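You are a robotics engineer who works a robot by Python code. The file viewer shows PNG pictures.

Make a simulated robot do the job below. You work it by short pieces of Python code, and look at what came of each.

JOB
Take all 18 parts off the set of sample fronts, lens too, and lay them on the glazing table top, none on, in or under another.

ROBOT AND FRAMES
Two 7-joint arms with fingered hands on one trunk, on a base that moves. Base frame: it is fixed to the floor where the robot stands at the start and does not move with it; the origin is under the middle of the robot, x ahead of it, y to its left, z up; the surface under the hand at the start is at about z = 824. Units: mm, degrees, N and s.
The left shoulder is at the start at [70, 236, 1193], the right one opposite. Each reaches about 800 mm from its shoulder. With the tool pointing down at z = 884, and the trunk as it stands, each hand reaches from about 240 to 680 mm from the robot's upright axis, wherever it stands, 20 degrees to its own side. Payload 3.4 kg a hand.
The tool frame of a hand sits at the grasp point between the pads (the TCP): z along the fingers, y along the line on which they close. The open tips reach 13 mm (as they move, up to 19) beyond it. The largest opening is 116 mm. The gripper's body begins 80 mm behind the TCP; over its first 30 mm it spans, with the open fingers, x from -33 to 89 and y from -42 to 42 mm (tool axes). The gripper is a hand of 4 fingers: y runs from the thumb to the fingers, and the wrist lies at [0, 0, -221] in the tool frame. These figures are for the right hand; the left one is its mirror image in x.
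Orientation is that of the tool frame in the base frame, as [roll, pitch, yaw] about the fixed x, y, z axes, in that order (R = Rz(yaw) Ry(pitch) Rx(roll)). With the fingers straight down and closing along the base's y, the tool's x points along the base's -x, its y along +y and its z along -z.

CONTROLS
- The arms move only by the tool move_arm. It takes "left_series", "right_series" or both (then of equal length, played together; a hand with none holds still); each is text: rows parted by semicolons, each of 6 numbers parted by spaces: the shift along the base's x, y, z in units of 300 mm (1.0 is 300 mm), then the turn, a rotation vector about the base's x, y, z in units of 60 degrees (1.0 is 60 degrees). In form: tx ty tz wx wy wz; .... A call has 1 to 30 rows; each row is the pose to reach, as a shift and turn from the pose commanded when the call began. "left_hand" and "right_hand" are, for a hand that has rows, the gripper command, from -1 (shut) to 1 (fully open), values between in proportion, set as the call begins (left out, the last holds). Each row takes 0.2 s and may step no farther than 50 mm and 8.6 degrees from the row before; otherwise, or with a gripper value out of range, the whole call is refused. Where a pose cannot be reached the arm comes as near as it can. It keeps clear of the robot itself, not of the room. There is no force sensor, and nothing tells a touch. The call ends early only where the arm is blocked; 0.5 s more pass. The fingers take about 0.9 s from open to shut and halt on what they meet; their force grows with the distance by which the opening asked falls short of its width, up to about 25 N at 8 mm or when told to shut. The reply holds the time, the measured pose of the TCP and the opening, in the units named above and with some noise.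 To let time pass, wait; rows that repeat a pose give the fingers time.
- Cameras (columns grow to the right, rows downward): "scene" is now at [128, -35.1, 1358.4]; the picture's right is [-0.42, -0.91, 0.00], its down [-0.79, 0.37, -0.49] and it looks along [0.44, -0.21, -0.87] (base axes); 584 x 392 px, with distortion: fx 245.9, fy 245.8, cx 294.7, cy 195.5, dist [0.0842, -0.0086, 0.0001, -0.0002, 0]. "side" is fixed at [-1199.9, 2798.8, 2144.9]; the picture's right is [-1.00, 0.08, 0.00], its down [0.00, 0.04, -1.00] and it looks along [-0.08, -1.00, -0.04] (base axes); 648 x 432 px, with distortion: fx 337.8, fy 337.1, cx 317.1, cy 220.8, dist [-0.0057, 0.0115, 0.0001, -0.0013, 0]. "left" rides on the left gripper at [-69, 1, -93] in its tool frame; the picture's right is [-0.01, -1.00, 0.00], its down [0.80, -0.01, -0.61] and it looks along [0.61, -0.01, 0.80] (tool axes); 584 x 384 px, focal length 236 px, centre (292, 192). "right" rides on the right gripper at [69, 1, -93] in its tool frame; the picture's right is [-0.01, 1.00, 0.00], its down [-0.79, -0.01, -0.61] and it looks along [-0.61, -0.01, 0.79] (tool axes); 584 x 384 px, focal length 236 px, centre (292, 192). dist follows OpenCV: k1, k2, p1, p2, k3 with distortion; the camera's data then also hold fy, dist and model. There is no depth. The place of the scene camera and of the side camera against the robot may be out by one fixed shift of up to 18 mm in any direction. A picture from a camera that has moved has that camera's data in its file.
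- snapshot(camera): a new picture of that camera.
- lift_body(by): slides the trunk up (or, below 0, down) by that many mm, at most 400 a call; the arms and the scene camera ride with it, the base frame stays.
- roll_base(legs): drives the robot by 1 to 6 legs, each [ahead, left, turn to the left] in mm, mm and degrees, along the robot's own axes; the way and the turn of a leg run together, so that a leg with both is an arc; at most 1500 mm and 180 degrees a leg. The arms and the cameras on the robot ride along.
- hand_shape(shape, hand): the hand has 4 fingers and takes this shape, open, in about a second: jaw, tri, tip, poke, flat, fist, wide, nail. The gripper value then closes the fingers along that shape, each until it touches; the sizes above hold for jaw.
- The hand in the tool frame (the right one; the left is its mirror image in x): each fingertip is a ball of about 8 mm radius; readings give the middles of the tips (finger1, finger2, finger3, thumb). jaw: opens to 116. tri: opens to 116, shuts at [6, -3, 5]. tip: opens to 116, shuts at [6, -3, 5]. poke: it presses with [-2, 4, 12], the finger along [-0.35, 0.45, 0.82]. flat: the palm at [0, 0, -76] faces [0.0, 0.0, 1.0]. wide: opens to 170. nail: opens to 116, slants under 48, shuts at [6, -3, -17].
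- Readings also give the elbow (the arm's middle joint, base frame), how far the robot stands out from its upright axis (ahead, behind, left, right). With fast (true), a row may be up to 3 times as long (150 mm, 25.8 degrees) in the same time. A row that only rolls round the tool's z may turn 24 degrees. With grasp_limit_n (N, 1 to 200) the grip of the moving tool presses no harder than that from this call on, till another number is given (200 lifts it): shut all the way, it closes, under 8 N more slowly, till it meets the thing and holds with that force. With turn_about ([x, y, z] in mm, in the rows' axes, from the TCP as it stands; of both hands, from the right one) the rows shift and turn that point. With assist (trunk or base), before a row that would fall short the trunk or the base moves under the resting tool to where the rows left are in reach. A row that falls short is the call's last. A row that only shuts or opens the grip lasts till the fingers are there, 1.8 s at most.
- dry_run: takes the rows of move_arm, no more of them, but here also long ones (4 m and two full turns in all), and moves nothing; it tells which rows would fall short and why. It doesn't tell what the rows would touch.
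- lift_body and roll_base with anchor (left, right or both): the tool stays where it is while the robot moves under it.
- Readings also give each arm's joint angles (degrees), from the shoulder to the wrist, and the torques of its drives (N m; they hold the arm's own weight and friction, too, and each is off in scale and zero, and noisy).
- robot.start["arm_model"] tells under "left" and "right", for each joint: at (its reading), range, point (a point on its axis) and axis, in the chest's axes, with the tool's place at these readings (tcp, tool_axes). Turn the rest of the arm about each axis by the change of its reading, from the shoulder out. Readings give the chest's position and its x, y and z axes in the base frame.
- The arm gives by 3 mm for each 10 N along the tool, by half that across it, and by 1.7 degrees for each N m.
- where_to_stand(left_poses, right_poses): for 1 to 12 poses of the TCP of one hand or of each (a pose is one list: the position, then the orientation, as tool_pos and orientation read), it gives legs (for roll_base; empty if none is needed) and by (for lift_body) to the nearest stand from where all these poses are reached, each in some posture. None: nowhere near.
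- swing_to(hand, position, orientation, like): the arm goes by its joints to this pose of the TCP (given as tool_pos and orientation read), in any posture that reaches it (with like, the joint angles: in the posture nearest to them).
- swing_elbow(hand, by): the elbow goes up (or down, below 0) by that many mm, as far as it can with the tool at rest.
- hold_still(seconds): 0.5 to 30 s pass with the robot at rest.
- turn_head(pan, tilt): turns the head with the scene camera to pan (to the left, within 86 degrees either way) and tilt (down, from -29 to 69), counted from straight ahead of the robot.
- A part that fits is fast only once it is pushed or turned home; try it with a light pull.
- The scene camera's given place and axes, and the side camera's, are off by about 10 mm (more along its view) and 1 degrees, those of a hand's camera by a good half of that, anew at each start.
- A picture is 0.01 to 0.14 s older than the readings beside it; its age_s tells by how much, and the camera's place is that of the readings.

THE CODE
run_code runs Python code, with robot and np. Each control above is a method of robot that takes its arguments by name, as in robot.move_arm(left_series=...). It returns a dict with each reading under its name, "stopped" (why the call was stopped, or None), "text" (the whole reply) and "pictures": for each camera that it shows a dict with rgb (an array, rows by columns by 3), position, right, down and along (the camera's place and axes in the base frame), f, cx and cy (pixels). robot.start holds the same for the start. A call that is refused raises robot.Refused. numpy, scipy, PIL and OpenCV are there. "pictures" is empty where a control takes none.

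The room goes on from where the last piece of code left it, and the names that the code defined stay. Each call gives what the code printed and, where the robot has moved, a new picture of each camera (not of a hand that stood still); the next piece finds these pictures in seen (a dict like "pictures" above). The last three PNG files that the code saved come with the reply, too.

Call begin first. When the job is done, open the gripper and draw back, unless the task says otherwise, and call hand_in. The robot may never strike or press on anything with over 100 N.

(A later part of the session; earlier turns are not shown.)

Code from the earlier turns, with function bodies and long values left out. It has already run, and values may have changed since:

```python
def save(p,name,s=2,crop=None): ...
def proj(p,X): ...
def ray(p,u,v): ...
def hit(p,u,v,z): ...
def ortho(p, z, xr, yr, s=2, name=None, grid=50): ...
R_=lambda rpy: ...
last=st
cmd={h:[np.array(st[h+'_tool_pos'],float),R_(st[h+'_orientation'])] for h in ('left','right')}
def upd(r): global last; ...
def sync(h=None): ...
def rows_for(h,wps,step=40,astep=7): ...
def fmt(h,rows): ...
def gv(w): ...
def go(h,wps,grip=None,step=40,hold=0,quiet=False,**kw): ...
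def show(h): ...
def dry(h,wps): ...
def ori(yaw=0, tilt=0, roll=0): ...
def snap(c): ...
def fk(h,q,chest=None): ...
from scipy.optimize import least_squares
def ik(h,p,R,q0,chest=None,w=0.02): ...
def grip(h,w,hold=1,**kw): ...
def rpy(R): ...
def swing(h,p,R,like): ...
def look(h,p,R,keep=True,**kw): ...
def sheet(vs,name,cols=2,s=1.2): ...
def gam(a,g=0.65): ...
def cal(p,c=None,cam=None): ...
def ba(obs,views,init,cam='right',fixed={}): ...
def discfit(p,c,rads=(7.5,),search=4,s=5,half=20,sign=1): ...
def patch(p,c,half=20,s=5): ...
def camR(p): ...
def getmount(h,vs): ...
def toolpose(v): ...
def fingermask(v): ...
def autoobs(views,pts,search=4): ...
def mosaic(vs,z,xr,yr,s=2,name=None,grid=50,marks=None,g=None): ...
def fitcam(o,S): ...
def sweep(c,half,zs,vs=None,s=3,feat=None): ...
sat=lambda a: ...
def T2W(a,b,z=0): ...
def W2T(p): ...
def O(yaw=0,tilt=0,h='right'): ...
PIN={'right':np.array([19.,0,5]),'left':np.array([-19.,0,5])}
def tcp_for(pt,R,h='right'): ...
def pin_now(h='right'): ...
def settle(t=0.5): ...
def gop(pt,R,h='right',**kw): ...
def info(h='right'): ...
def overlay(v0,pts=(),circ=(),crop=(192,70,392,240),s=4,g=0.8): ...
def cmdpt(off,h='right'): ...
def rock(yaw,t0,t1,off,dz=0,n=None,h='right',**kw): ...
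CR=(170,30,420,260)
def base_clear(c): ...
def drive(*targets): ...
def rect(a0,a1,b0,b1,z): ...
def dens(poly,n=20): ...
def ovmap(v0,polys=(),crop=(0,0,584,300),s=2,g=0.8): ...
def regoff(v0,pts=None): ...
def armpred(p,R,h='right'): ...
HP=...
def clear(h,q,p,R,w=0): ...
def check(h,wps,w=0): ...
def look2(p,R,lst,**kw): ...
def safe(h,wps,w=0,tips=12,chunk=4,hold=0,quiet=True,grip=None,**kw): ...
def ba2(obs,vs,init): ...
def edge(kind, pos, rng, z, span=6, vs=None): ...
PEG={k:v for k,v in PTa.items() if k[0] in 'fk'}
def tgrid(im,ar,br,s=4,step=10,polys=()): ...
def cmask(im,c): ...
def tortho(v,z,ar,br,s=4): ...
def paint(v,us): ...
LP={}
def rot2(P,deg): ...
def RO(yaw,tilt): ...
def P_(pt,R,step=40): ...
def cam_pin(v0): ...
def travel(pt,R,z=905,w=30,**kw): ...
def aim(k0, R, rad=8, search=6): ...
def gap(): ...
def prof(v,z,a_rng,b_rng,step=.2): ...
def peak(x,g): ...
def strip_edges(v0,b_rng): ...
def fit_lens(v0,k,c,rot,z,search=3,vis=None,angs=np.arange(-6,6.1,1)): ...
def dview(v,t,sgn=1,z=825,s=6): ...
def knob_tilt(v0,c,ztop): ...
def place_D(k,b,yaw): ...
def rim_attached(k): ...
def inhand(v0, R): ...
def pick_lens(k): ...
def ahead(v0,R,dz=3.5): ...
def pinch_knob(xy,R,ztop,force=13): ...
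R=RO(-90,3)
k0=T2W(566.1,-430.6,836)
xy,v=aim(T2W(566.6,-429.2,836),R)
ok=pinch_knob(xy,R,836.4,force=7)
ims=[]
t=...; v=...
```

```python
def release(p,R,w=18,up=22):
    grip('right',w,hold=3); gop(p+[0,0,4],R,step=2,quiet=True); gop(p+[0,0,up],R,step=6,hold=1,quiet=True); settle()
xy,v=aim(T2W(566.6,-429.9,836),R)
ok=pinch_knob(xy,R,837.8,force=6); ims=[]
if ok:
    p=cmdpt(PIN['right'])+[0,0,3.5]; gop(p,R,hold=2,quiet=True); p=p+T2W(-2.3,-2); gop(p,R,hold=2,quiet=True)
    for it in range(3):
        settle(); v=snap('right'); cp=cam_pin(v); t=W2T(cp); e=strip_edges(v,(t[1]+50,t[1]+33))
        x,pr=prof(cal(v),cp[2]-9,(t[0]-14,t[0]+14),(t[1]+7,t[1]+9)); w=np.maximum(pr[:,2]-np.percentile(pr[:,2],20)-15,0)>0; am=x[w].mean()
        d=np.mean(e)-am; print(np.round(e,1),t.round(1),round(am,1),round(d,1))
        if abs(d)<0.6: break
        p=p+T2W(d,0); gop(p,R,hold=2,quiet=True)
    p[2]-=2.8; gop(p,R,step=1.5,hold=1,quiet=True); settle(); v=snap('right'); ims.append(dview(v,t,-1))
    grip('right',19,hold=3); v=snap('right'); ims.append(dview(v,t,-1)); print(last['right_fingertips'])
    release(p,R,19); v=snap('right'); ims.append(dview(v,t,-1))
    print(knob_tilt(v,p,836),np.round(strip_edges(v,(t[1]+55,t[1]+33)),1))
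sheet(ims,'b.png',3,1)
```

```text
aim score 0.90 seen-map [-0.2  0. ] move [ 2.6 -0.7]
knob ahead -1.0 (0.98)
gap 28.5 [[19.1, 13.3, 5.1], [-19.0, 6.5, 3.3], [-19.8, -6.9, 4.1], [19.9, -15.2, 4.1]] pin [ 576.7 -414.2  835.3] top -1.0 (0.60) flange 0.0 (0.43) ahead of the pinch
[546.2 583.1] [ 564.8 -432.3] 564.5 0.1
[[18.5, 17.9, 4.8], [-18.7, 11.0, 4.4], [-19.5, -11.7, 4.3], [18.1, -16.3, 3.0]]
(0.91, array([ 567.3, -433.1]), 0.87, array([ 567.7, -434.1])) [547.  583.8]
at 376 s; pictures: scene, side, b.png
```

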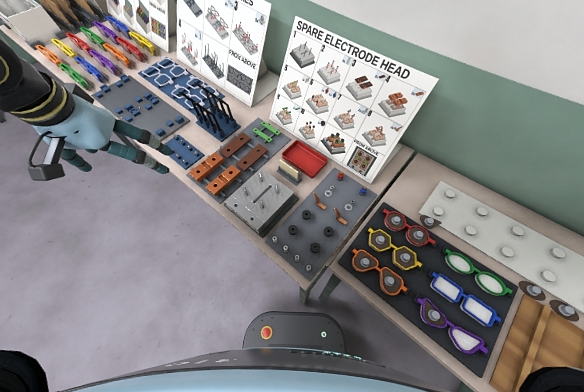

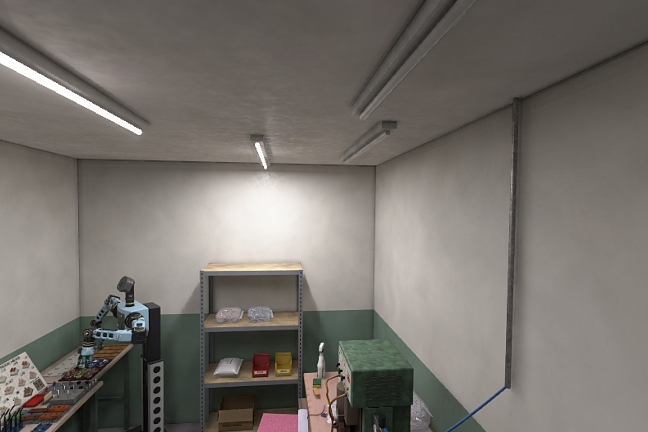

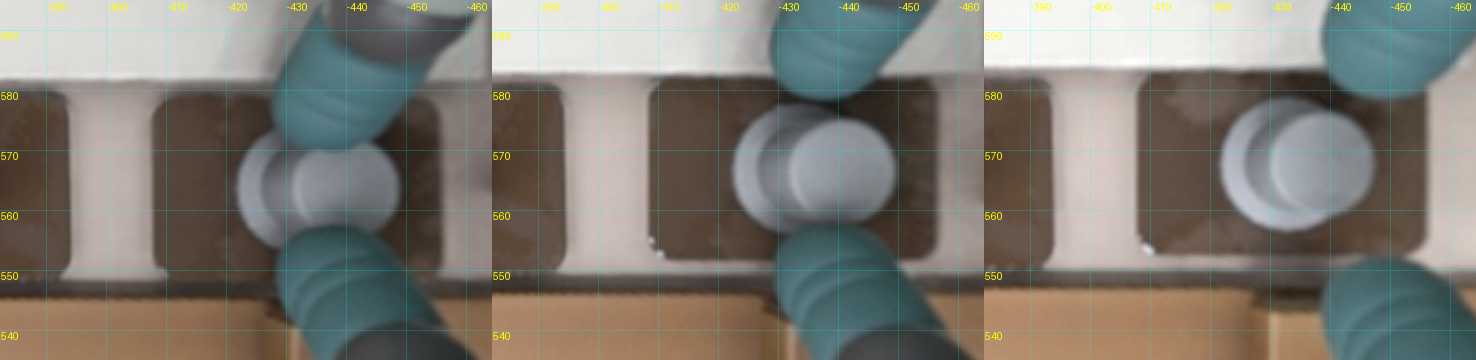

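```python
p=cmdpt(PIN['right'])+T2W(1.5,0); p[2]=840; gop(p,R,step=6,quiet=True); p[2]=834; gop(p,R,step=2,hold=1,quiet=True)
def lens_off(b):
    settle(); v=snap('right'); t=W2T(cam_pin(v)); e=strip_edges(v,(t[1]+50,t[1]+33)); s,c,_=discfit(cal(v),T2W(566,b,836),(8,),5)
    return W2T(c)[0]-np.mean(e),v,t,s
for i in range(9):
    d,v,t,s=lens_off(-433); print(round(d,1),round(s,2),t.round(1))
    if d<0.7: break
    p=p+T2W(-1.0,0); gop(p,R,hold=1,quiet=True)
ims=[dview(v,t,-1)]
p=p+T2W(1.0,0); gop(p,R,hold=1,quiet=True); gop(p+[0,0,22],R,step=4,hold=1,quiet=True); d,v,t,s=lens_off(-433); print(d); ims.append(dview(v,t,-1)); sheet(ims,'b.png',2,1)
```

```text
3.1 0.99 [ 566.8 -430.1]
3.3 0.99 [ 567.  -430.1]
3.1 0.99 [ 568.1 -431.2]
3.0 0.99 [ 568.3 -430.7]
3.1 0.99 [ 567.8 -431.2]
3.1 0.99 [ 567.8 -431. ]
3.0 0.99 [ 567.2 -431.5]
short right [8.6 0.2 0.7] time_s: 387.0
left_tool_pos: [142.5, 520.6, 1100.1]
left_orientation: [180.0, -9.8, 39.9]
left_grip_width: 116.1
left_shape: tip
left_fingertips: [[-19.3, 66.1, 4.8], [19.0, 65.5, 5.0], [18.7, -66.1, 4.4], [-19.3, -65.5, 5.1]]
left_joint angles: [81.3, 81.5, -76.1, 127.7, 85.1, -87.8, -44.4]
left_joint torques: [5.24, 1.49, 6.14, -0.08, -0.16, 0.11, 0.0]
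left_elbow: [-197.9, 500.0, 1291.9]
right_t
3.1 0.99 [ 567.2 -431.6]
1.6 0.88 [ 561.4 -431.1]
short right [-9.2 -0.4 -0.5] time_s: 392.2
left_tool_pos: [139.2, 521.0, 1101.2]
left_orientation: [179.9, -9.9, 39.9]
left_grip_width: 116.1
left_shape: tip
left_fingertips: [[-19.3, 66.1, 4.8], [19.0, 65.5, 5.0], [18.7, -66.1, 4.4], [-19.3, -65.5, 5.1]]
left_joint angles: [81.3, 81.0, -76.2, 127.2, 85.0, -88.0, -44.4]
left_joint torques: [5.33, 0.6, 6.14, -0.39, -0.2, 0.05, 0.09]
left_elbow: [-194.0, 497.0, 1291.0]
right_to
-0.284413788839629
at 393 s; pictures: scene, right, side, b.png
```

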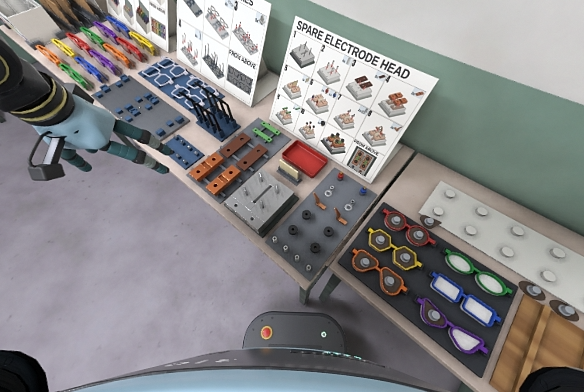

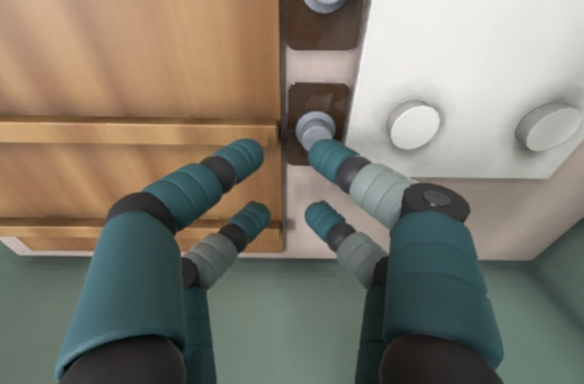

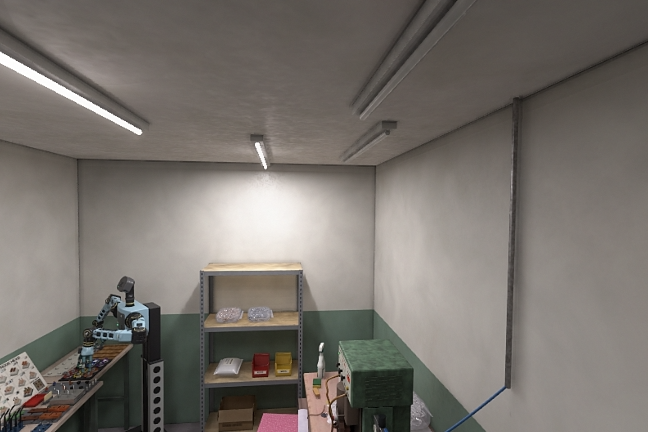

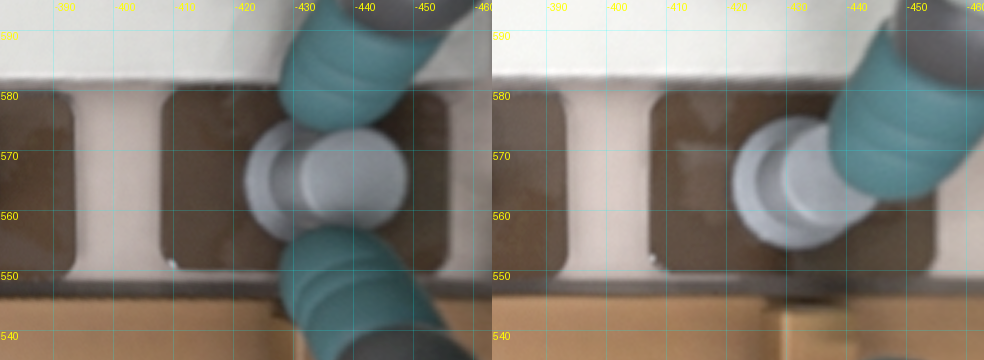

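```python
def trunk(z):
    dz=z-last['chest position'][2]
    if abs(dz)<8: return
    p=cmdpt(PIN['right'])
    if p[2]+dz<885: safe('right',[P_([p[0],p[1],890-dz],cmd['right'][1],25)],w=30)
    upd(robot.lift_body(by=float(dz))); settle(); sync(); print('chest',last['chest position'],'pin',pin_now().round(1))
settle(); sync()
travel([520,-200,905],RO(-90,4))
trunk(1370)
print(fk('right',last['right_joint angles'])[2][1].round())
pick_lens('pL')
```

```text
chest [23.7, 26.3, 1374.0] pin [ 521.5 -200.4  977.4]
[ 227. -111. 1374.]
aim score 0.92 seen-map [-1.6 -0.8] move [-0.2  1.2]
knob ahead -1.6 (1.00)
knob ahead -0.8 (1.00)
gap 28.4 [[19.2, 14.0, 3.8], [-18.5, 5.4, 3.6], [-19.2, -5.9, 3.3], [18.8, -14.4, 4.5]] pin [363.7 -90.6 850.6] top 0.8 (0.79) flange 4.5 (0.40) ahead of the pinch
rim share on the held lens 0.26
gap 26.9 top -0.0 (0.74) flange 4.7 (0.40) ahead of the pinch
ok True
at 413 s; pictures: scene, right, left, side, c.png, a.png
```

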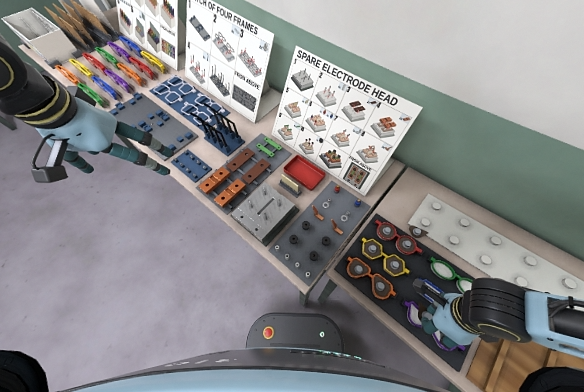

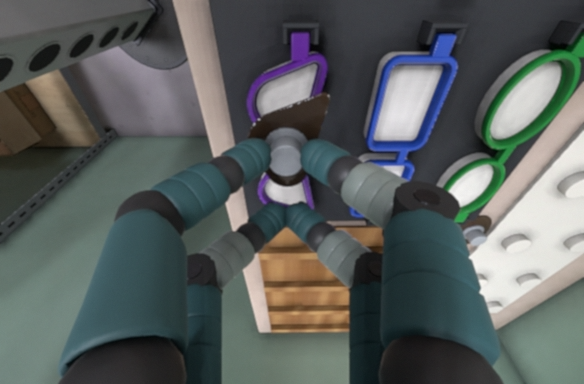

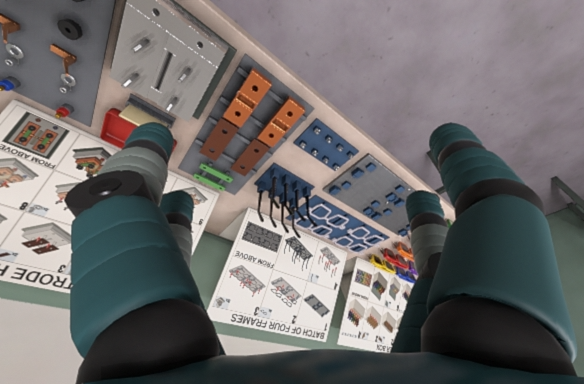

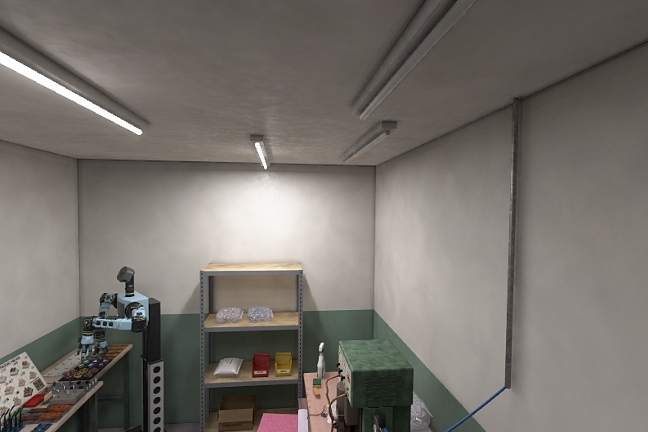

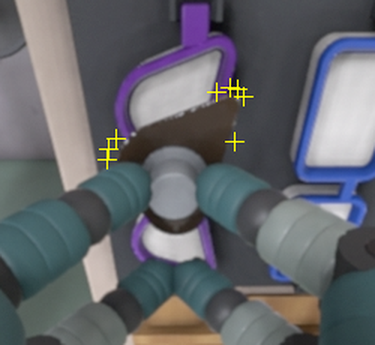

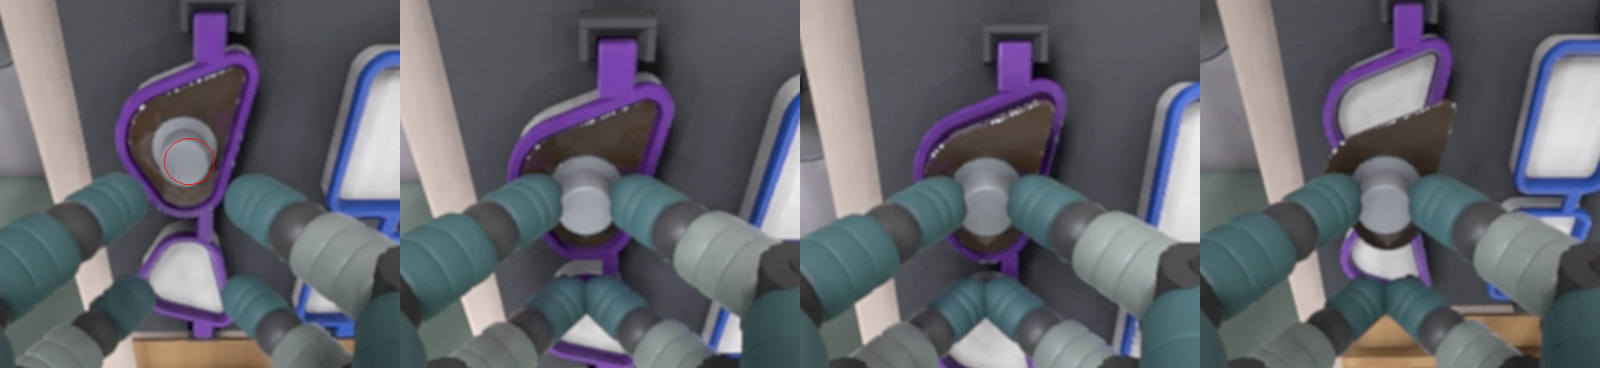

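```python
def reg(v0,extra={}):
    v=cal(v0); fm=fingermask(v0); o=[]
    for k,c0 in {**PEG,**extra}.items():
        u=proj(v,c0)
        if not(np.isfinite(u).all() and 22<u[0]<562 and 20<u[1]<369) or fm[int(u[1]),int(u[0])]: continue
        if np.linalg.norm(c0-v['position'])>230: continue
        sc,cc,rr=discfit(v,c0,(8,) if k[1] in 'LR' else (11.5,),5)
        if sc>0.55: o.append((k,c0,proj(v,cc)))
    if not o: return np.zeros(3),0
    def f(d): return np.r_[np.concatenate([proj(v,c+d)-u for k,c,u in o])/.4,d/[3,3,1.2]]
    return least_squares(f,np.zeros(3),loss='soft_l1').x,len(o)
def shifted(v0,d):
    v=dict(v0); v['position']=v0['position']-d; return v
travel([430,-100,930],RO(-60,5))
drive((60,-20,35),(90,-40,35)); trunk(1280); info()
R=RO(101.5,3); tg=T2W(690,80,840)
travel(tg+[0,0,8],R); gop(tg,R,step=3,hold=1,quiet=True); settle(); v=snap('right'); print(reg(v)); info()
tg[2]=832.5; gop(tg,R,step=2,hold=1,quiet=True); release(tg,R,21,30); v=snap('right'); print(knob_tilt(v,tg,836))
```

```text
STOPPED: stopped in leg 1: the robot was blocked (the scanner: something stands in the base's way); the commanded pose is now the measured one
base [67.9, -22.7, 35.1] clear 45 R [470.2, -204.1, 938.5] L [227.7, 457.4, 1174.7]
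chest [67.7, -24.8, 1278.5] pin [ 461.1 -187.8  887.6]
pin [ 461.1 -187.8  887.6] w 8.1 tips [[19.0, 13.7, 3.7], [-18.8, 4.6, 4.0], [-19.4, -7.4, 4.1], [19.3, -12.4, 4.5]] q [30.0, 104.0, -76.0, 139.0, 57.0, -56.0, 58.0] elb [401.7, -408.8, 1316.3] out [439.0, 263.0, 568.0, 575.0]
(array([0., 0., 0.]), 0)
pin [686.4  97.8 840.9] w 8.2 tips [[19.7, 13.3, 3.4], [-18.6, 5.9, 3.8], [-19.4, -7.4, 4.1], [18.7, -13.7, 4.0]] q [59.0, 25.0, -70.0, 48.0, 68.0, -74.0, -137.0] elb [496.5, -124.4, 1152.0] out [640.0, 263.0, 569.0, 398.0]
(0.85, array([687.3,  83.3]), 0.85, array([687.9,  83.9]))
at 443 s; pictures: scene, right, left, side
```

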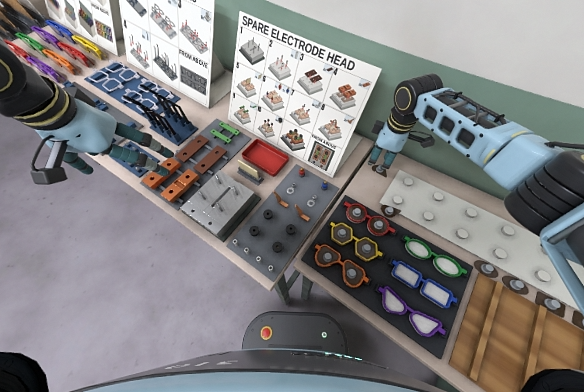

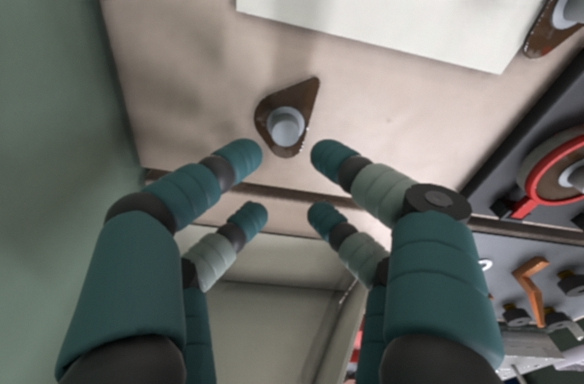

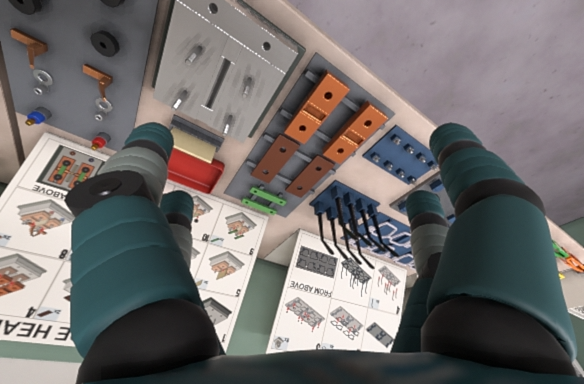

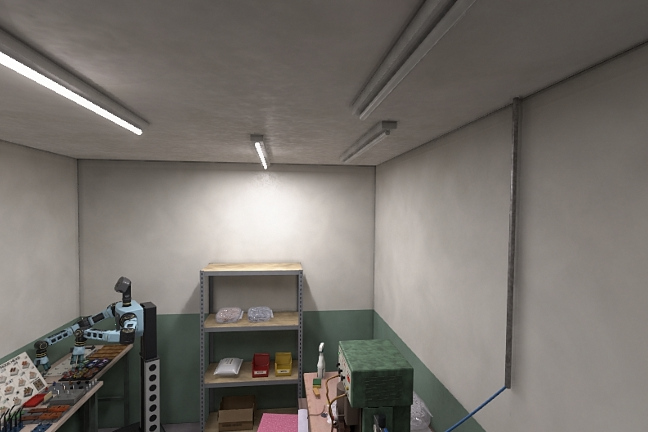

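```python
k0=T2W(687.5,83.5,836)
R=RO(0,10); travel(k0+[0,0,30],R,z=880,grip=gv(24)); settle(); v=snap('right'); d,n=reg(v); print(d.round(1),n)
s,c1,_=discfit(cal(v),k0,(8,),5); print(s,W2T(c1).round(1))
fl=fit_lens(v,'pL',W2T(c1),191.5,824,search=3,angs=np.arange(-10,10.1,1)); print(fl)
ims=[tgrid(tortho(cal(v),824,(650,730),(40,130),5),(650,730),(40,130),5,polys=[rot2(LP['pL'],fl[2])+fl[1]])]
R=RO(0,42); safe('right',[P_(c1+[0,0,40],R)],w=24,hold=1); settle(); v=snap('right'); d,n=reg(v); s,c2,_=discfit(cal(v),c1,(8,),5); print(d.round(1),n,s,W2T(c2).round(1),'pin',W2T(cam_pin(v)).round(1),cam_pin(v)[2]); info()
save(ims[0],'a.png',1)
```

```text
[ 0.3  1.1 -0.1] 1
0.99416393 [685.7  83.9]
(0.816141223823551, array([685.31031019,  83.74385852]), np.float64(190.5))
[ 0.1  0.3 -0. ] 1 0.78235555 [683.9  82.6] pin [684.7  83.7] 877.8674914780534
pin [682.7 101.1 876.6] w 23.7 tips [[18.9, 20.1, 3.6], [-19.5, 19.9, 5.3], [-18.8, -20.1, 4.9], [19.3, -20.3, 5.3]] q [51.0, 38.0, -76.0, 88.0, 17.0, -77.0, 4.0] elb [496.2, -192.4, 1136.8] out [626.0, 263.0, 569.0, 452.0]
at 449 s; pictures: scene, right, side, a.png
```

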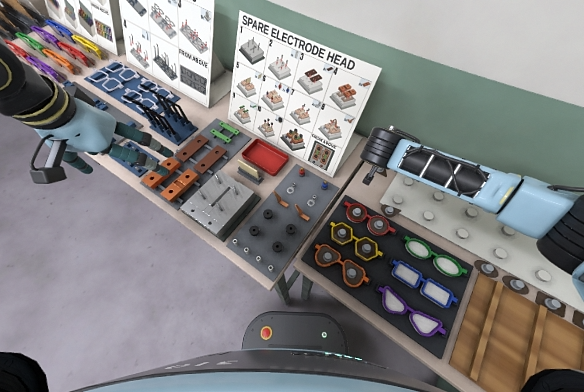

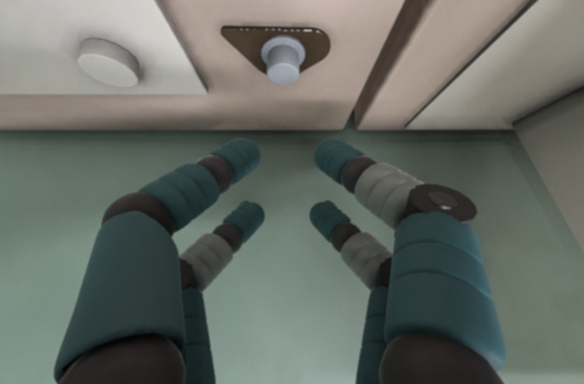

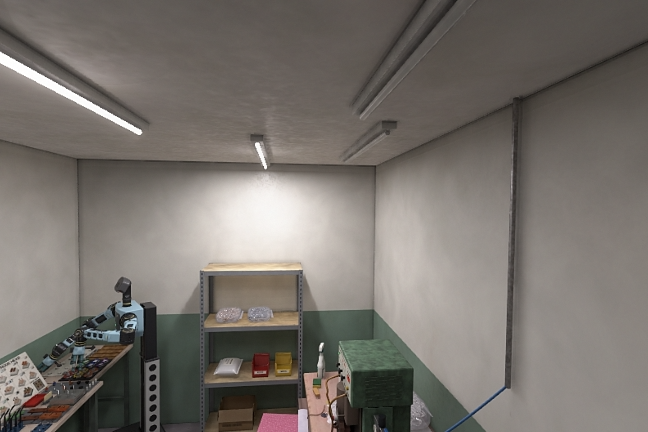

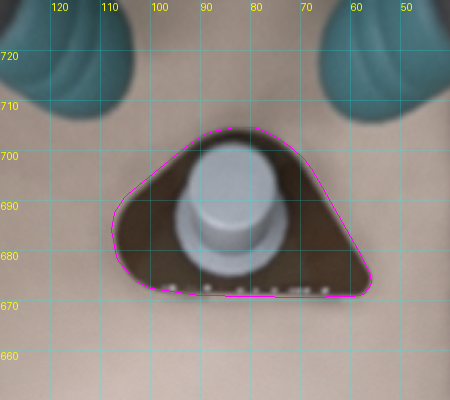

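```python
p=cmdpt(PIN['right'])+T2W(0.3,-0.5); p[2]=841; gop(p,R,step=10,quiet=True,grip=gv(19)); p[2]=832.3; gop(p,R,step=3,hold=1,quiet=True); settle(); ims=[overlay(snap('right'),s=2,crop=CR)]
grip('right',0,hold=3,grasp_limit_n=8); settle(); info(); ims.append(overlay(snap('right'),s=2,crop=CR))
gop(p+[0,0,8],R,step=3,hold=1,quiet=True); settle(); ims.append(overlay(snap('right'),s=2,crop=CR)); print(gap())
sheet(ims,'a.png',3,1)
HP[4:8]=[(np.array([x,y,-35.]),16) for x in (19,-19) for y in (42,-42)]
Rc=RO(-90,42); tg=T2W(721,-537,832.5)
print(check('right',[P_(p+[0,0,60],R),P_(T2W(660,-300,900),RO(-45,42)),P_(T2W(700,-510,900),Rc),P_(tg+[0,0,20],Rc),P_(tg,Rc)],20))
```

```text
pin [681.6 100.  835.6] w 6.6 tips [[19.1, 13.2, 5.6], [-18.7, 6.5, 4.1], [-19.4, -6.2, 4.4], [19.1, -12.8, 4.4]] q [48.0, 35.0, -78.0, 81.0, 13.0, -72.0, 6.0] elb [484.1, -182.9, 1121.1] out [615.0, 263.0, 569.0, 439.0]
24.1
({'elbow': 105, 'wrist': 1, 'tips': 3, 'hand': 5, 'elbz': 203, 'camz': 25}, 0.7, [42.0, 56.0, -71.0, 15.0, 58.0, -57.0, 9.0])
at 456 s; pictures: scene, right, side, a.png
```

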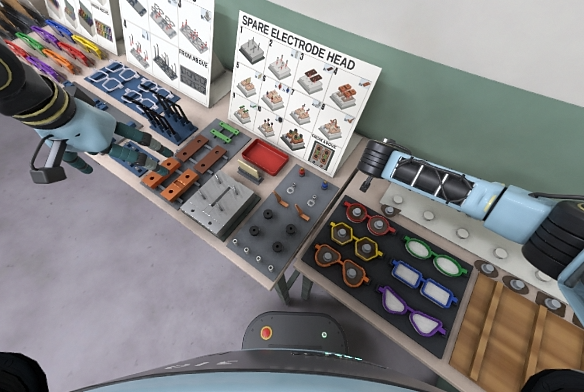

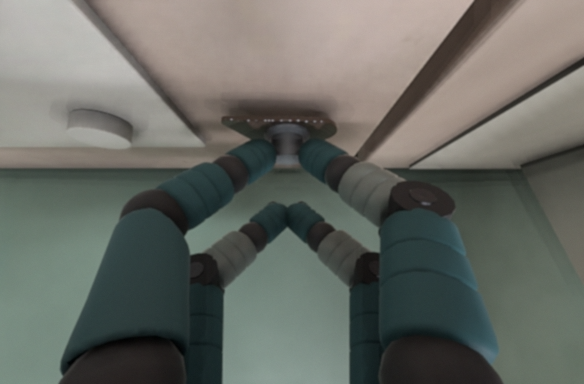

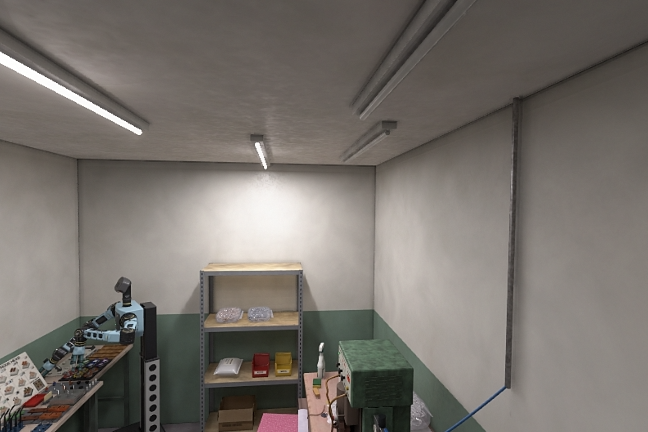

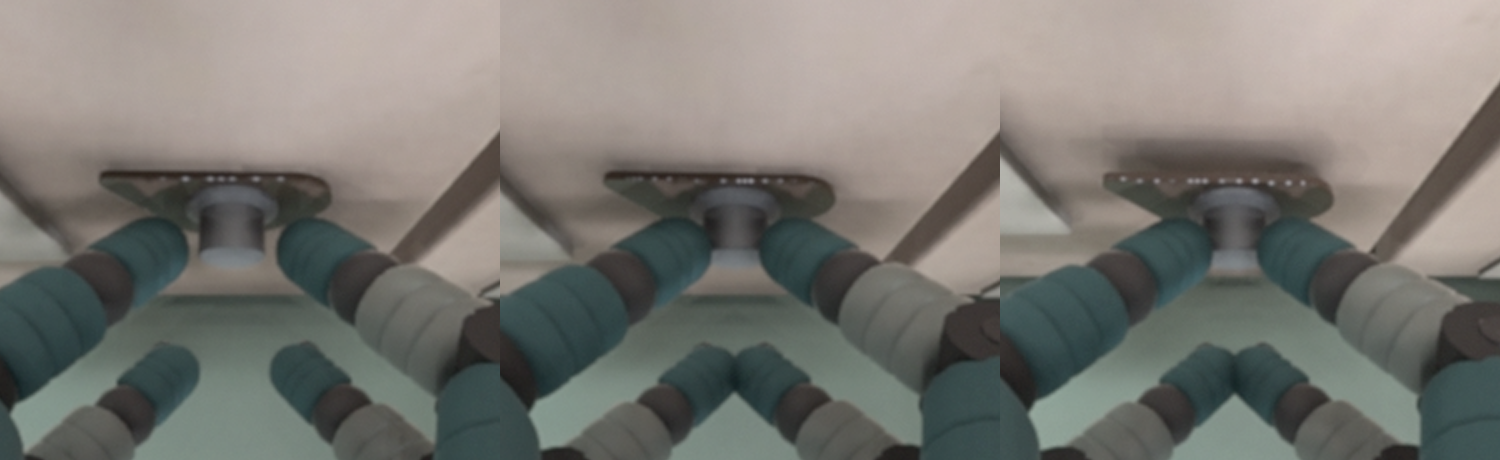

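```python
gop(p,R,step=3,hold=1,quiet=True); grip('right',21,hold=3); gop(p+[0,0,30],R,step=5,quiet=True)
R=RO(8,42); gop(p+[0,0,38],R,hold=1,quiet=True); settle(); v=snap('right'); d,n=reg(v); s,c2,_=discfit(cal(v),c1,(8,),5); cp=cam_pin(v)
print(d.round(1),n,s,W2T(c2).round(1),'pin',W2T(cp).round(1),cp[2].round(1),'cmd',W2T(cmdpt(PIN['right'])).round(1),cmdpt(PIN['right'])[2].round(1))
p=cmdpt(PIN['right']); p[:2]+=((c2+c1)/2-cp)[:2]*[1,0]+(c2-cp)[:2]*[0,1]; p[2]=841; gop(p,R,step=10,quiet=True,grip=gv(19)); p[2]=830.3; gop(p,R,step=3,hold=1,quiet=True); settle(); v=snap('right'); print(cam_pin(v).round(1)); ims=[overlay(v,s=2,crop=CR,pts=[cam_pin(v)])]
grip('right',0,hold=3,grasp_limit_n=8); settle(); info(); ims.append(overlay(snap('right'),s=2,crop=CR))
gop(p+[0,0,8],R,step=3,hold=1,quiet=True); settle(); v=snap('right'); ims.append(overlay(v,s=2,crop=CR,pts=[cam_pin(v)])); print(gap())
sheet(ims,'a.png',3,1)
```

```text
[ 0.7  2.1 -0.1] 1 0.5496805 [685.8  85.7] pin [684.6  84.6] 872.2 cmd [686.   83.4] 870.3
[683.2 102.8 833.3]
pin [682.8 103.7 831.5] w 7.9 tips [[19.5, 10.1, 5.0], [-19.3, 6.0, 3.2], [-19.3, -5.4, 4.4], [18.7, -16.7, 5.1]] q [48.0, 37.0, -79.0, 83.0, 13.0, -65.0, 1.0] elb [484.0, -197.7, 1122.1] out [620.0, 263.0, 569.0, 450.0]
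26.8
at 467 s; pictures: scene, right, side, a.png
```

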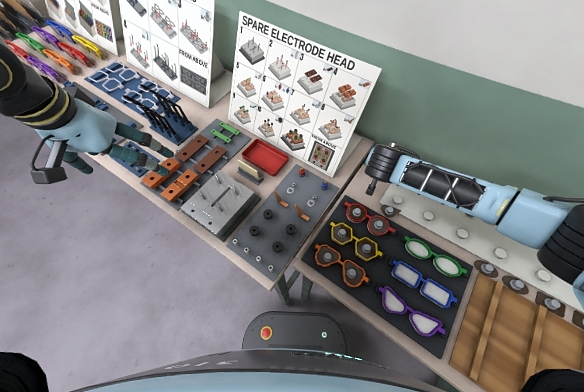

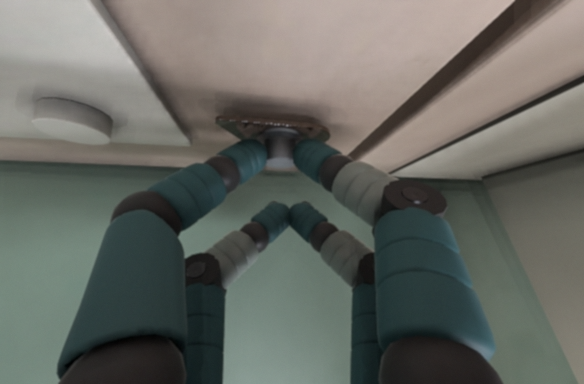

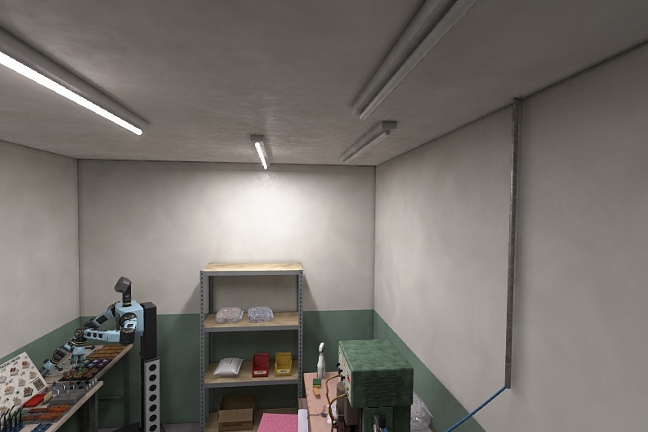

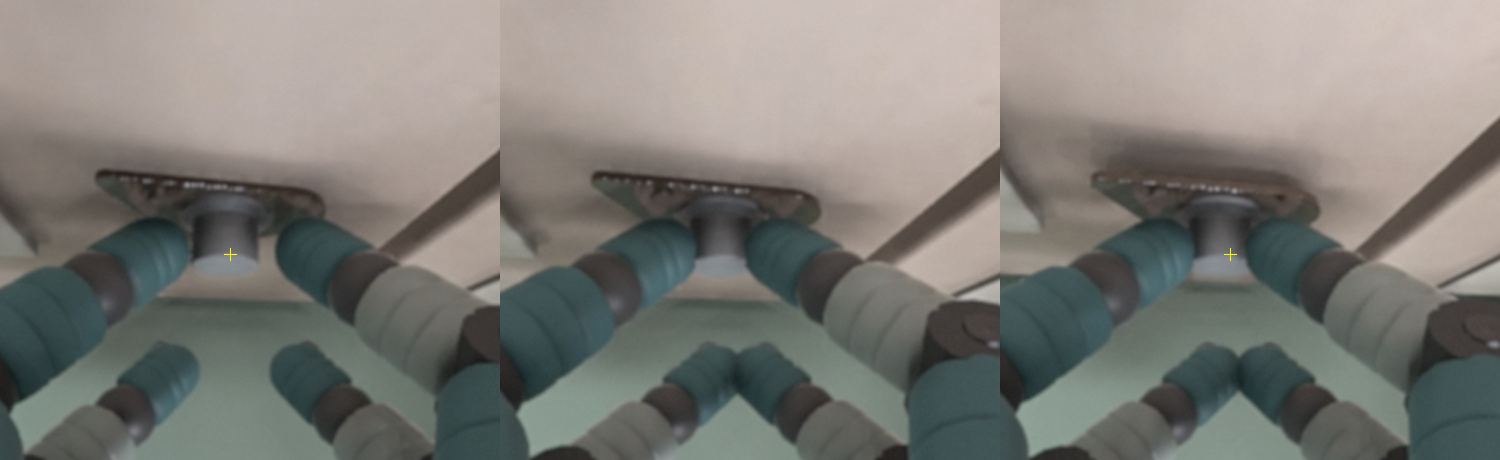

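```python
def safe(h,wps,w=0,tips=12,hand=10,chunk=4,hold=0,quiet=True,grip=None,**kw):
    m,e,q=check(h,wps,w)
    ok=lambda m,e: m['elbow']>22 and m['wrist']>12 and m['hand']>hand and m['tips']>=tips and m['elbz']>20 and m['camz']>12 and e<3
    assert ok(m,e),(m,e,q)
    rows=rows_for(h,wps)
    if m['elbow']>110: chunk=30
    while rows:
        part,rows=rows[:chunk],rows[chunk:]
        if chunk<30:
            m,e,q=check(h,part,w); assert ok(m,e),(m,e,q)
        r=go(h,[(p,R,50) for p,R in part],hold=0 if rows else hold,quiet=True,grip=grip,**kw)
        if np.linalg.norm(cmd[h][0]-part[-1][0])>1e-6: raise RuntimeError('move fell short')
    return r
safe('right',[P_(p+[0,0,60],R,20),P_(T2W(660,-100,940),RO(-20,42))])
trunk(1235)
Rc=RO(-82,42)
print(check('right',[P_(T2W(680,-330,890),RO(-60,42)),P_(T2W(700,-515,870),Rc),P_(T2W(722,-537,832),Rc)],20))
safe('right',[P_(T2W(680,-330,890),RO(-60,42)),P_(T2W(700,-490,880),Rc),P_(T2W(705,-517,860),Rc,15)],hold=1); settle(); info()
v=snap('right'); print(reg(v),W2T(cam_pin(v)).round(1),cam_pin(v)[2]); save(ovmap(v),'a.png',1)
```

```text
chest [68.7, -24.4, 1237.3] pin [661.3 -82.  897.4]
({'elbow': 102, 'wrist': 19, 'tips': 1, 'hand': 4, 'elbz': 242, 'camz': 24}, 0.1, [37.0, 78.0, -74.0, 50.0, 57.0, -60.0, 19.0])
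pin [ 717.3 -499.8  859.1] w 8.2 tips [[19.5, 10.1, 5.0], [-18.3, 7.5, 4.0], [-19.3, -5.4, 4.4], [19.1, -16.5, 5.1]] q [33.0, 87.0, -70.0, 68.0, 56.0, -66.0, 26.0] elb [441.0, -384.7, 1208.5] out [439.0, 263.0, 568.0, 802.0]
(array([0., 0., 0.]), 0) [ 703.5 -517.5] 860.1878672656657
at 478 s; pictures: scene, right, left, side, a.png
```

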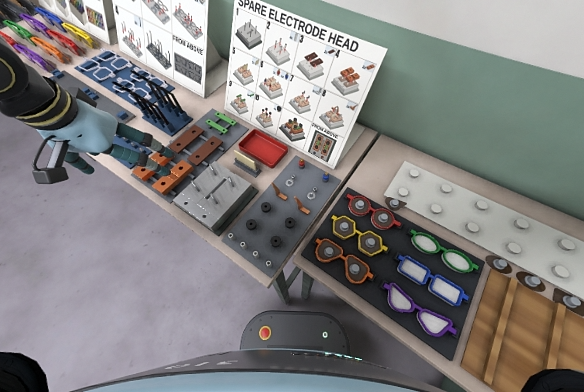

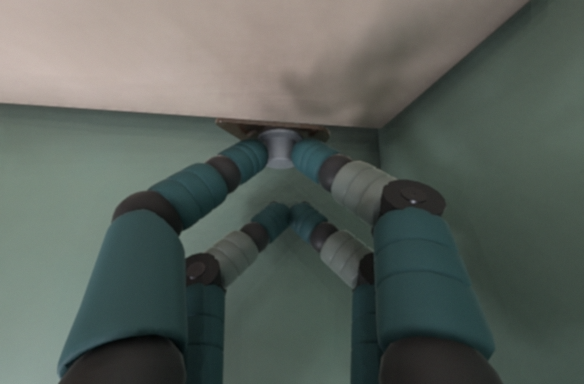

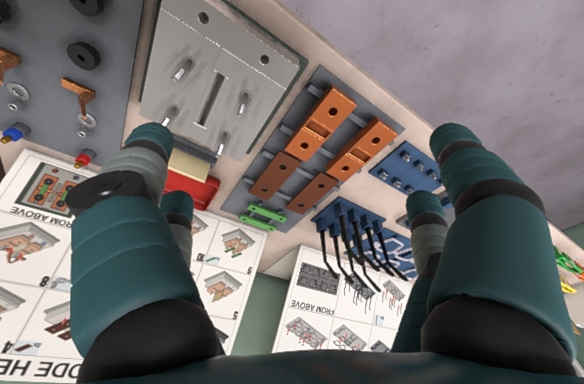

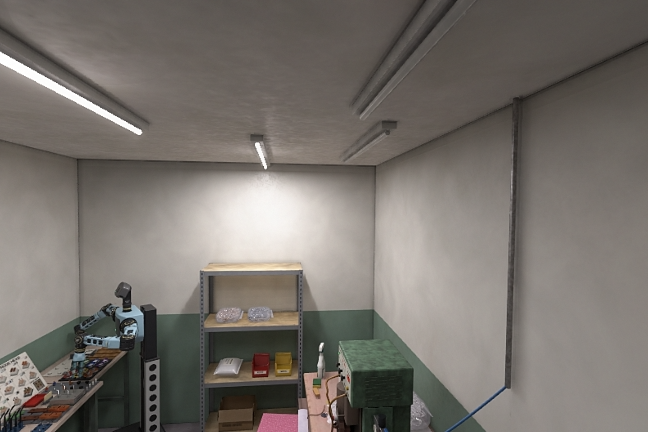

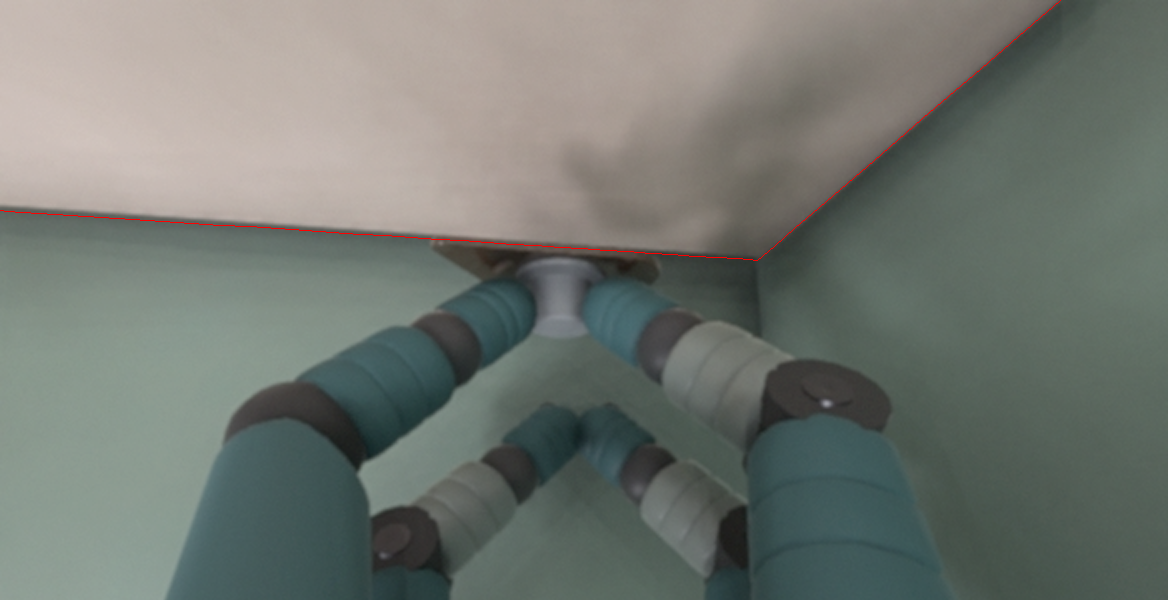

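```python
tg=T2W(722.5,-536,838)
gop(tg+T2W(-4,5,0),Rc,step=8,quiet=True); gop(tg,Rc,step=3,hold=1,quiet=True); settle(); v=snap('right'); print(W2T(cam_pin(v)).round(1),cam_pin(v)[2].round(1),last['right_joint torques']); ims=[ovmap(v,crop=(140,50,480,260))]
tg[2]=830.6; gop(tg,Rc,step=2.5,hold=1,quiet=True); settle(); v=snap('right'); print(W2T(cam_pin(v)).round(1),cam_pin(v)[2].round(1),last['right_joint torques']); ims.append(ovmap(v,crop=(140,50,480,260)))
grip('right',20,hold=3); print(last['right_fingertips']); gop(tg+T2W(0,2,5),Rc,step=2.5,quiet=True); gop(tg+T2W(-4,12,22),Rc,step=6,quiet=True)
gop(tg+T2W(-25,45,55),Rc,step=20,quiet=True); R=RO(-60,12); safe('right',[P_(T2W(690,-465,885),R)],w=20,hold=1); settle(); v=snap('right'); d,n=reg(v); v=shifted(v,d); print(d.round(1),n)
s,c1,_=discfit(cal(v),T2W(720,-536,836),(8,),6); print(s,W2T(c1).round(1)); fl=fit_lens(v,'pL',W2T(c1),100.5,824,search=3,angs=np.arange(-12,12.1,1)); print(fl)
ims.append(ovmap(v,crop=(140,50,480,260))); sheet(ims,'a.png',2,1)
PL={}; PL['pL']=rot2(LP['pL'],fl[2])+fl[1]; print(PL['pL'].min(0),PL['pL'].max(0))
```

```text
[ 721.8 -538.3] 838.1 [5.02, 10.32, 3.25, -1.33, -0.38, -0.15, 0.09]
[ 723.2 -535.3] 831.7 [4.42, 9.43, 2.68, -0.88, -0.07, -0.12, 0.09]
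[[19.0, 17.1, 3.8], [-19.3, 16.9, 4.4], [-19.3, -16.0, 3.6], [18.0, -17.7, 5.0]]
[ 1.  -1.2  0.1] 1
0.9272229 [ 719.5 -542. ]
(0.49897932529402905, array([ 720.05352634, -541.58843607]), np.float64(99.5))
[ 692.18036808 -560.78048887] [ 744.01462417 -526.5573262 ]
at 491 s; pictures: scene, right, side, a.png
```

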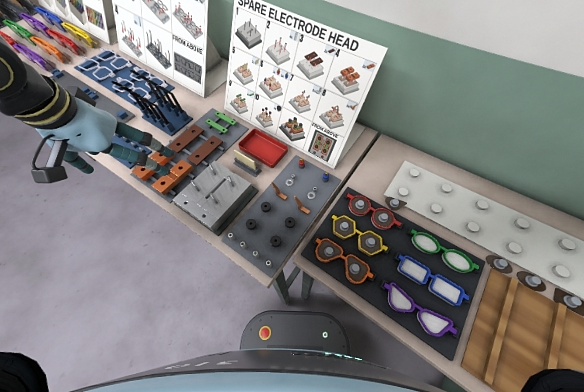

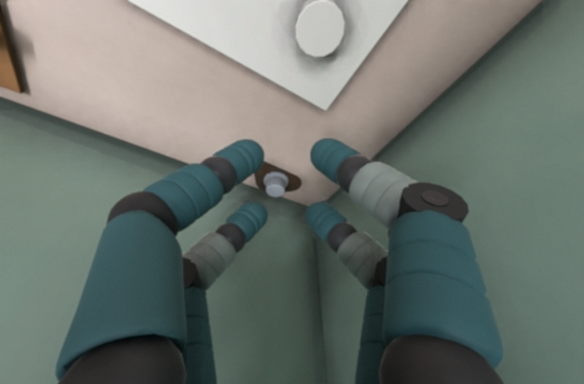

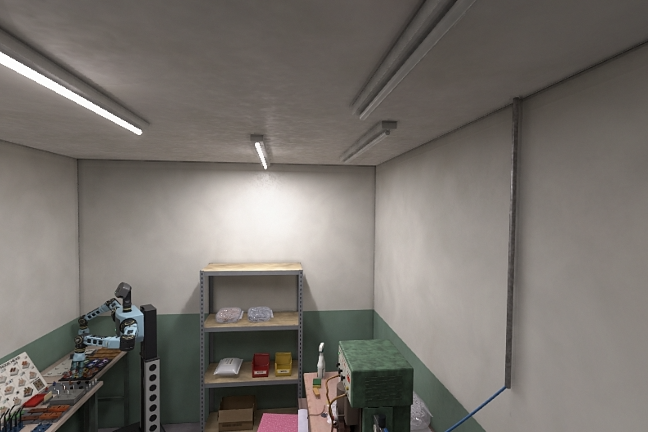

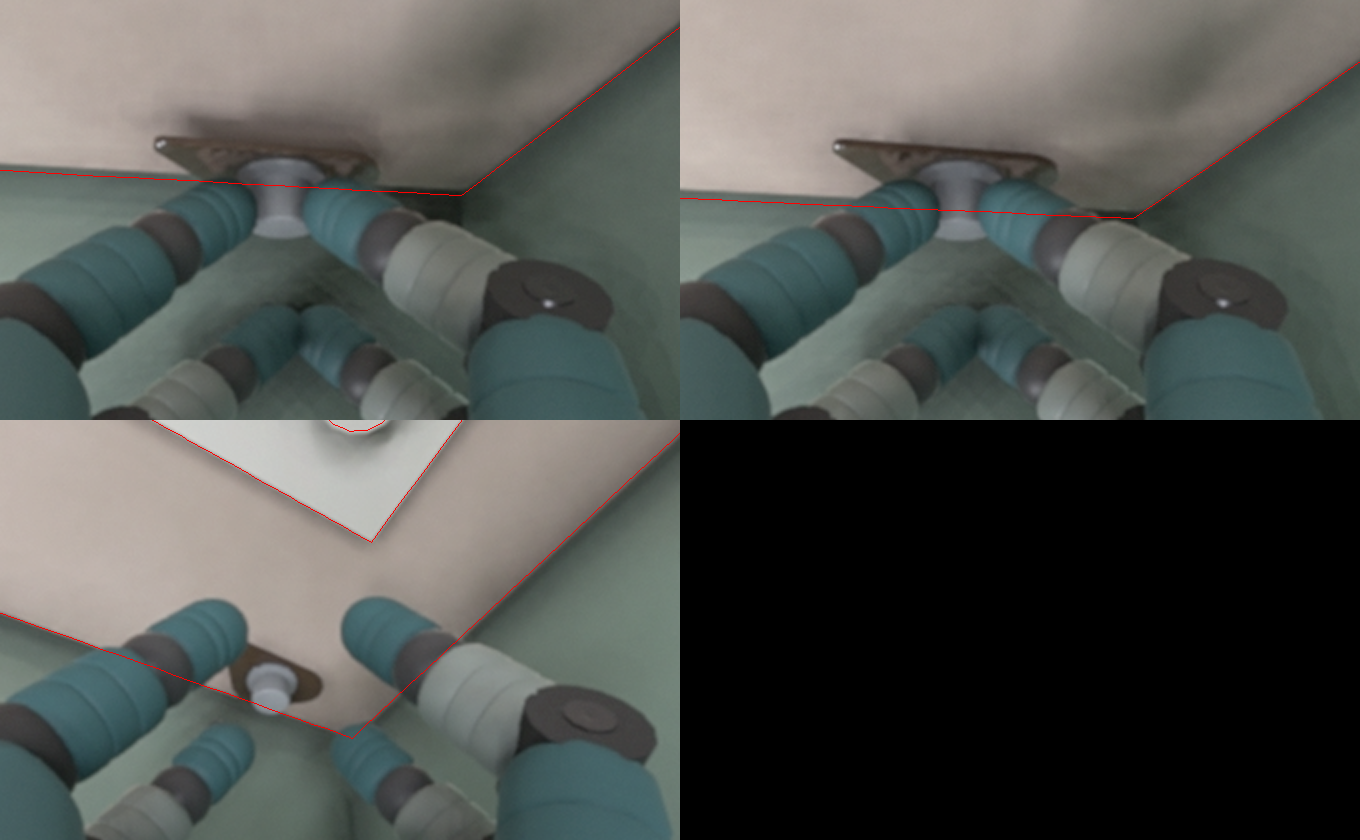

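```python
def fine(pt,R,tol=0.7,n=2,axes=(1,1,1),**kw):
    # correct the command so that the measured pinch comes to pt; returns the offset command - measured
    pt=np.array(pt,float); c=cmdpt(PIN['right'])
    for i in range(n):
        settle(); v=snap('right'); m=(cam_pin(v)+pin_now())/2; e=(pt-m)*axes
        if np.linalg.norm(e)<tol: break
        c=c+e; gop(c,R,hold=1,quiet=True,**kw)
    return c-pt
k0=T2W(571,0,837.5)
R=RO(20,8); travel(k0+[0,0,35],R,z=895,grip=gv(24)); settle(); v=snap('right'); d,n=reg(v); s,c1,_=discfit(cal(v),k0,(8,),5); print(d.round(1),n,s,W2T(c1).round(1))
R=RO(20,33); safe('right',[P_(c1+[0,0,25],R)],w=24,hold=1); off=fine(c1+[0,0,25],R); settle(); v=snap('right'); d,n=reg(v); s,c2,_=discfit(cal(v),c1,(8,),5); cp=cam_pin(v); print(off.round(1),d.round(1),n,s,W2T(c2).round(1),W2T(cp).round(1),cp[2].round(1))
p=c1+off+T2W(0.4,0); p[2]+=4; gop(p,R,step=8,quiet=True,grip=gv(19)); p[2]-=8.3; gop(p,R,step=3,hold=1,quiet=True); settle(); v=snap('right'); ims=[overlay(v,s=2,crop=CR,pts=[cam_pin(v)])]
grip('right',0,hold=3,grasp_limit_n=8); settle(); info(); ims.append(overlay(snap('right'),s=2,crop=CR))
gop(p+[0,0,8],R,step=3,hold=1,quiet=True); settle(); v=snap('right'); ims.append(overlay(v,s=2,crop=CR,pts=[cam_pin(v)])); print(gap())
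sheet(ims,'a.png',3,1)
```

```text
[0. 0. 0.] 0 0.98223156 [571.2   1. ]
[ 0.7  0.9 -0. ] [1.4 1.5 0.2] 1 0.5417649 [570.6   1.2] [571.7   2.2] 863.0
pin [572.2  15.4 835.4] w 8.7 tips [[18.3, 13.3, 3.5], [-18.6, 4.6, 4.3], [-19.1, -5.6, 3.6], [18.0, -12.3, 4.5]] q [39.0, 64.0, -75.0, 122.0, 21.0, -70.0, -6.0] elb [472.2, -317.4, 1122.6] out [482.0, 263.0, 569.0, 536.0]
29.5
at 509 s; pictures: scene, right, side, a.png
```

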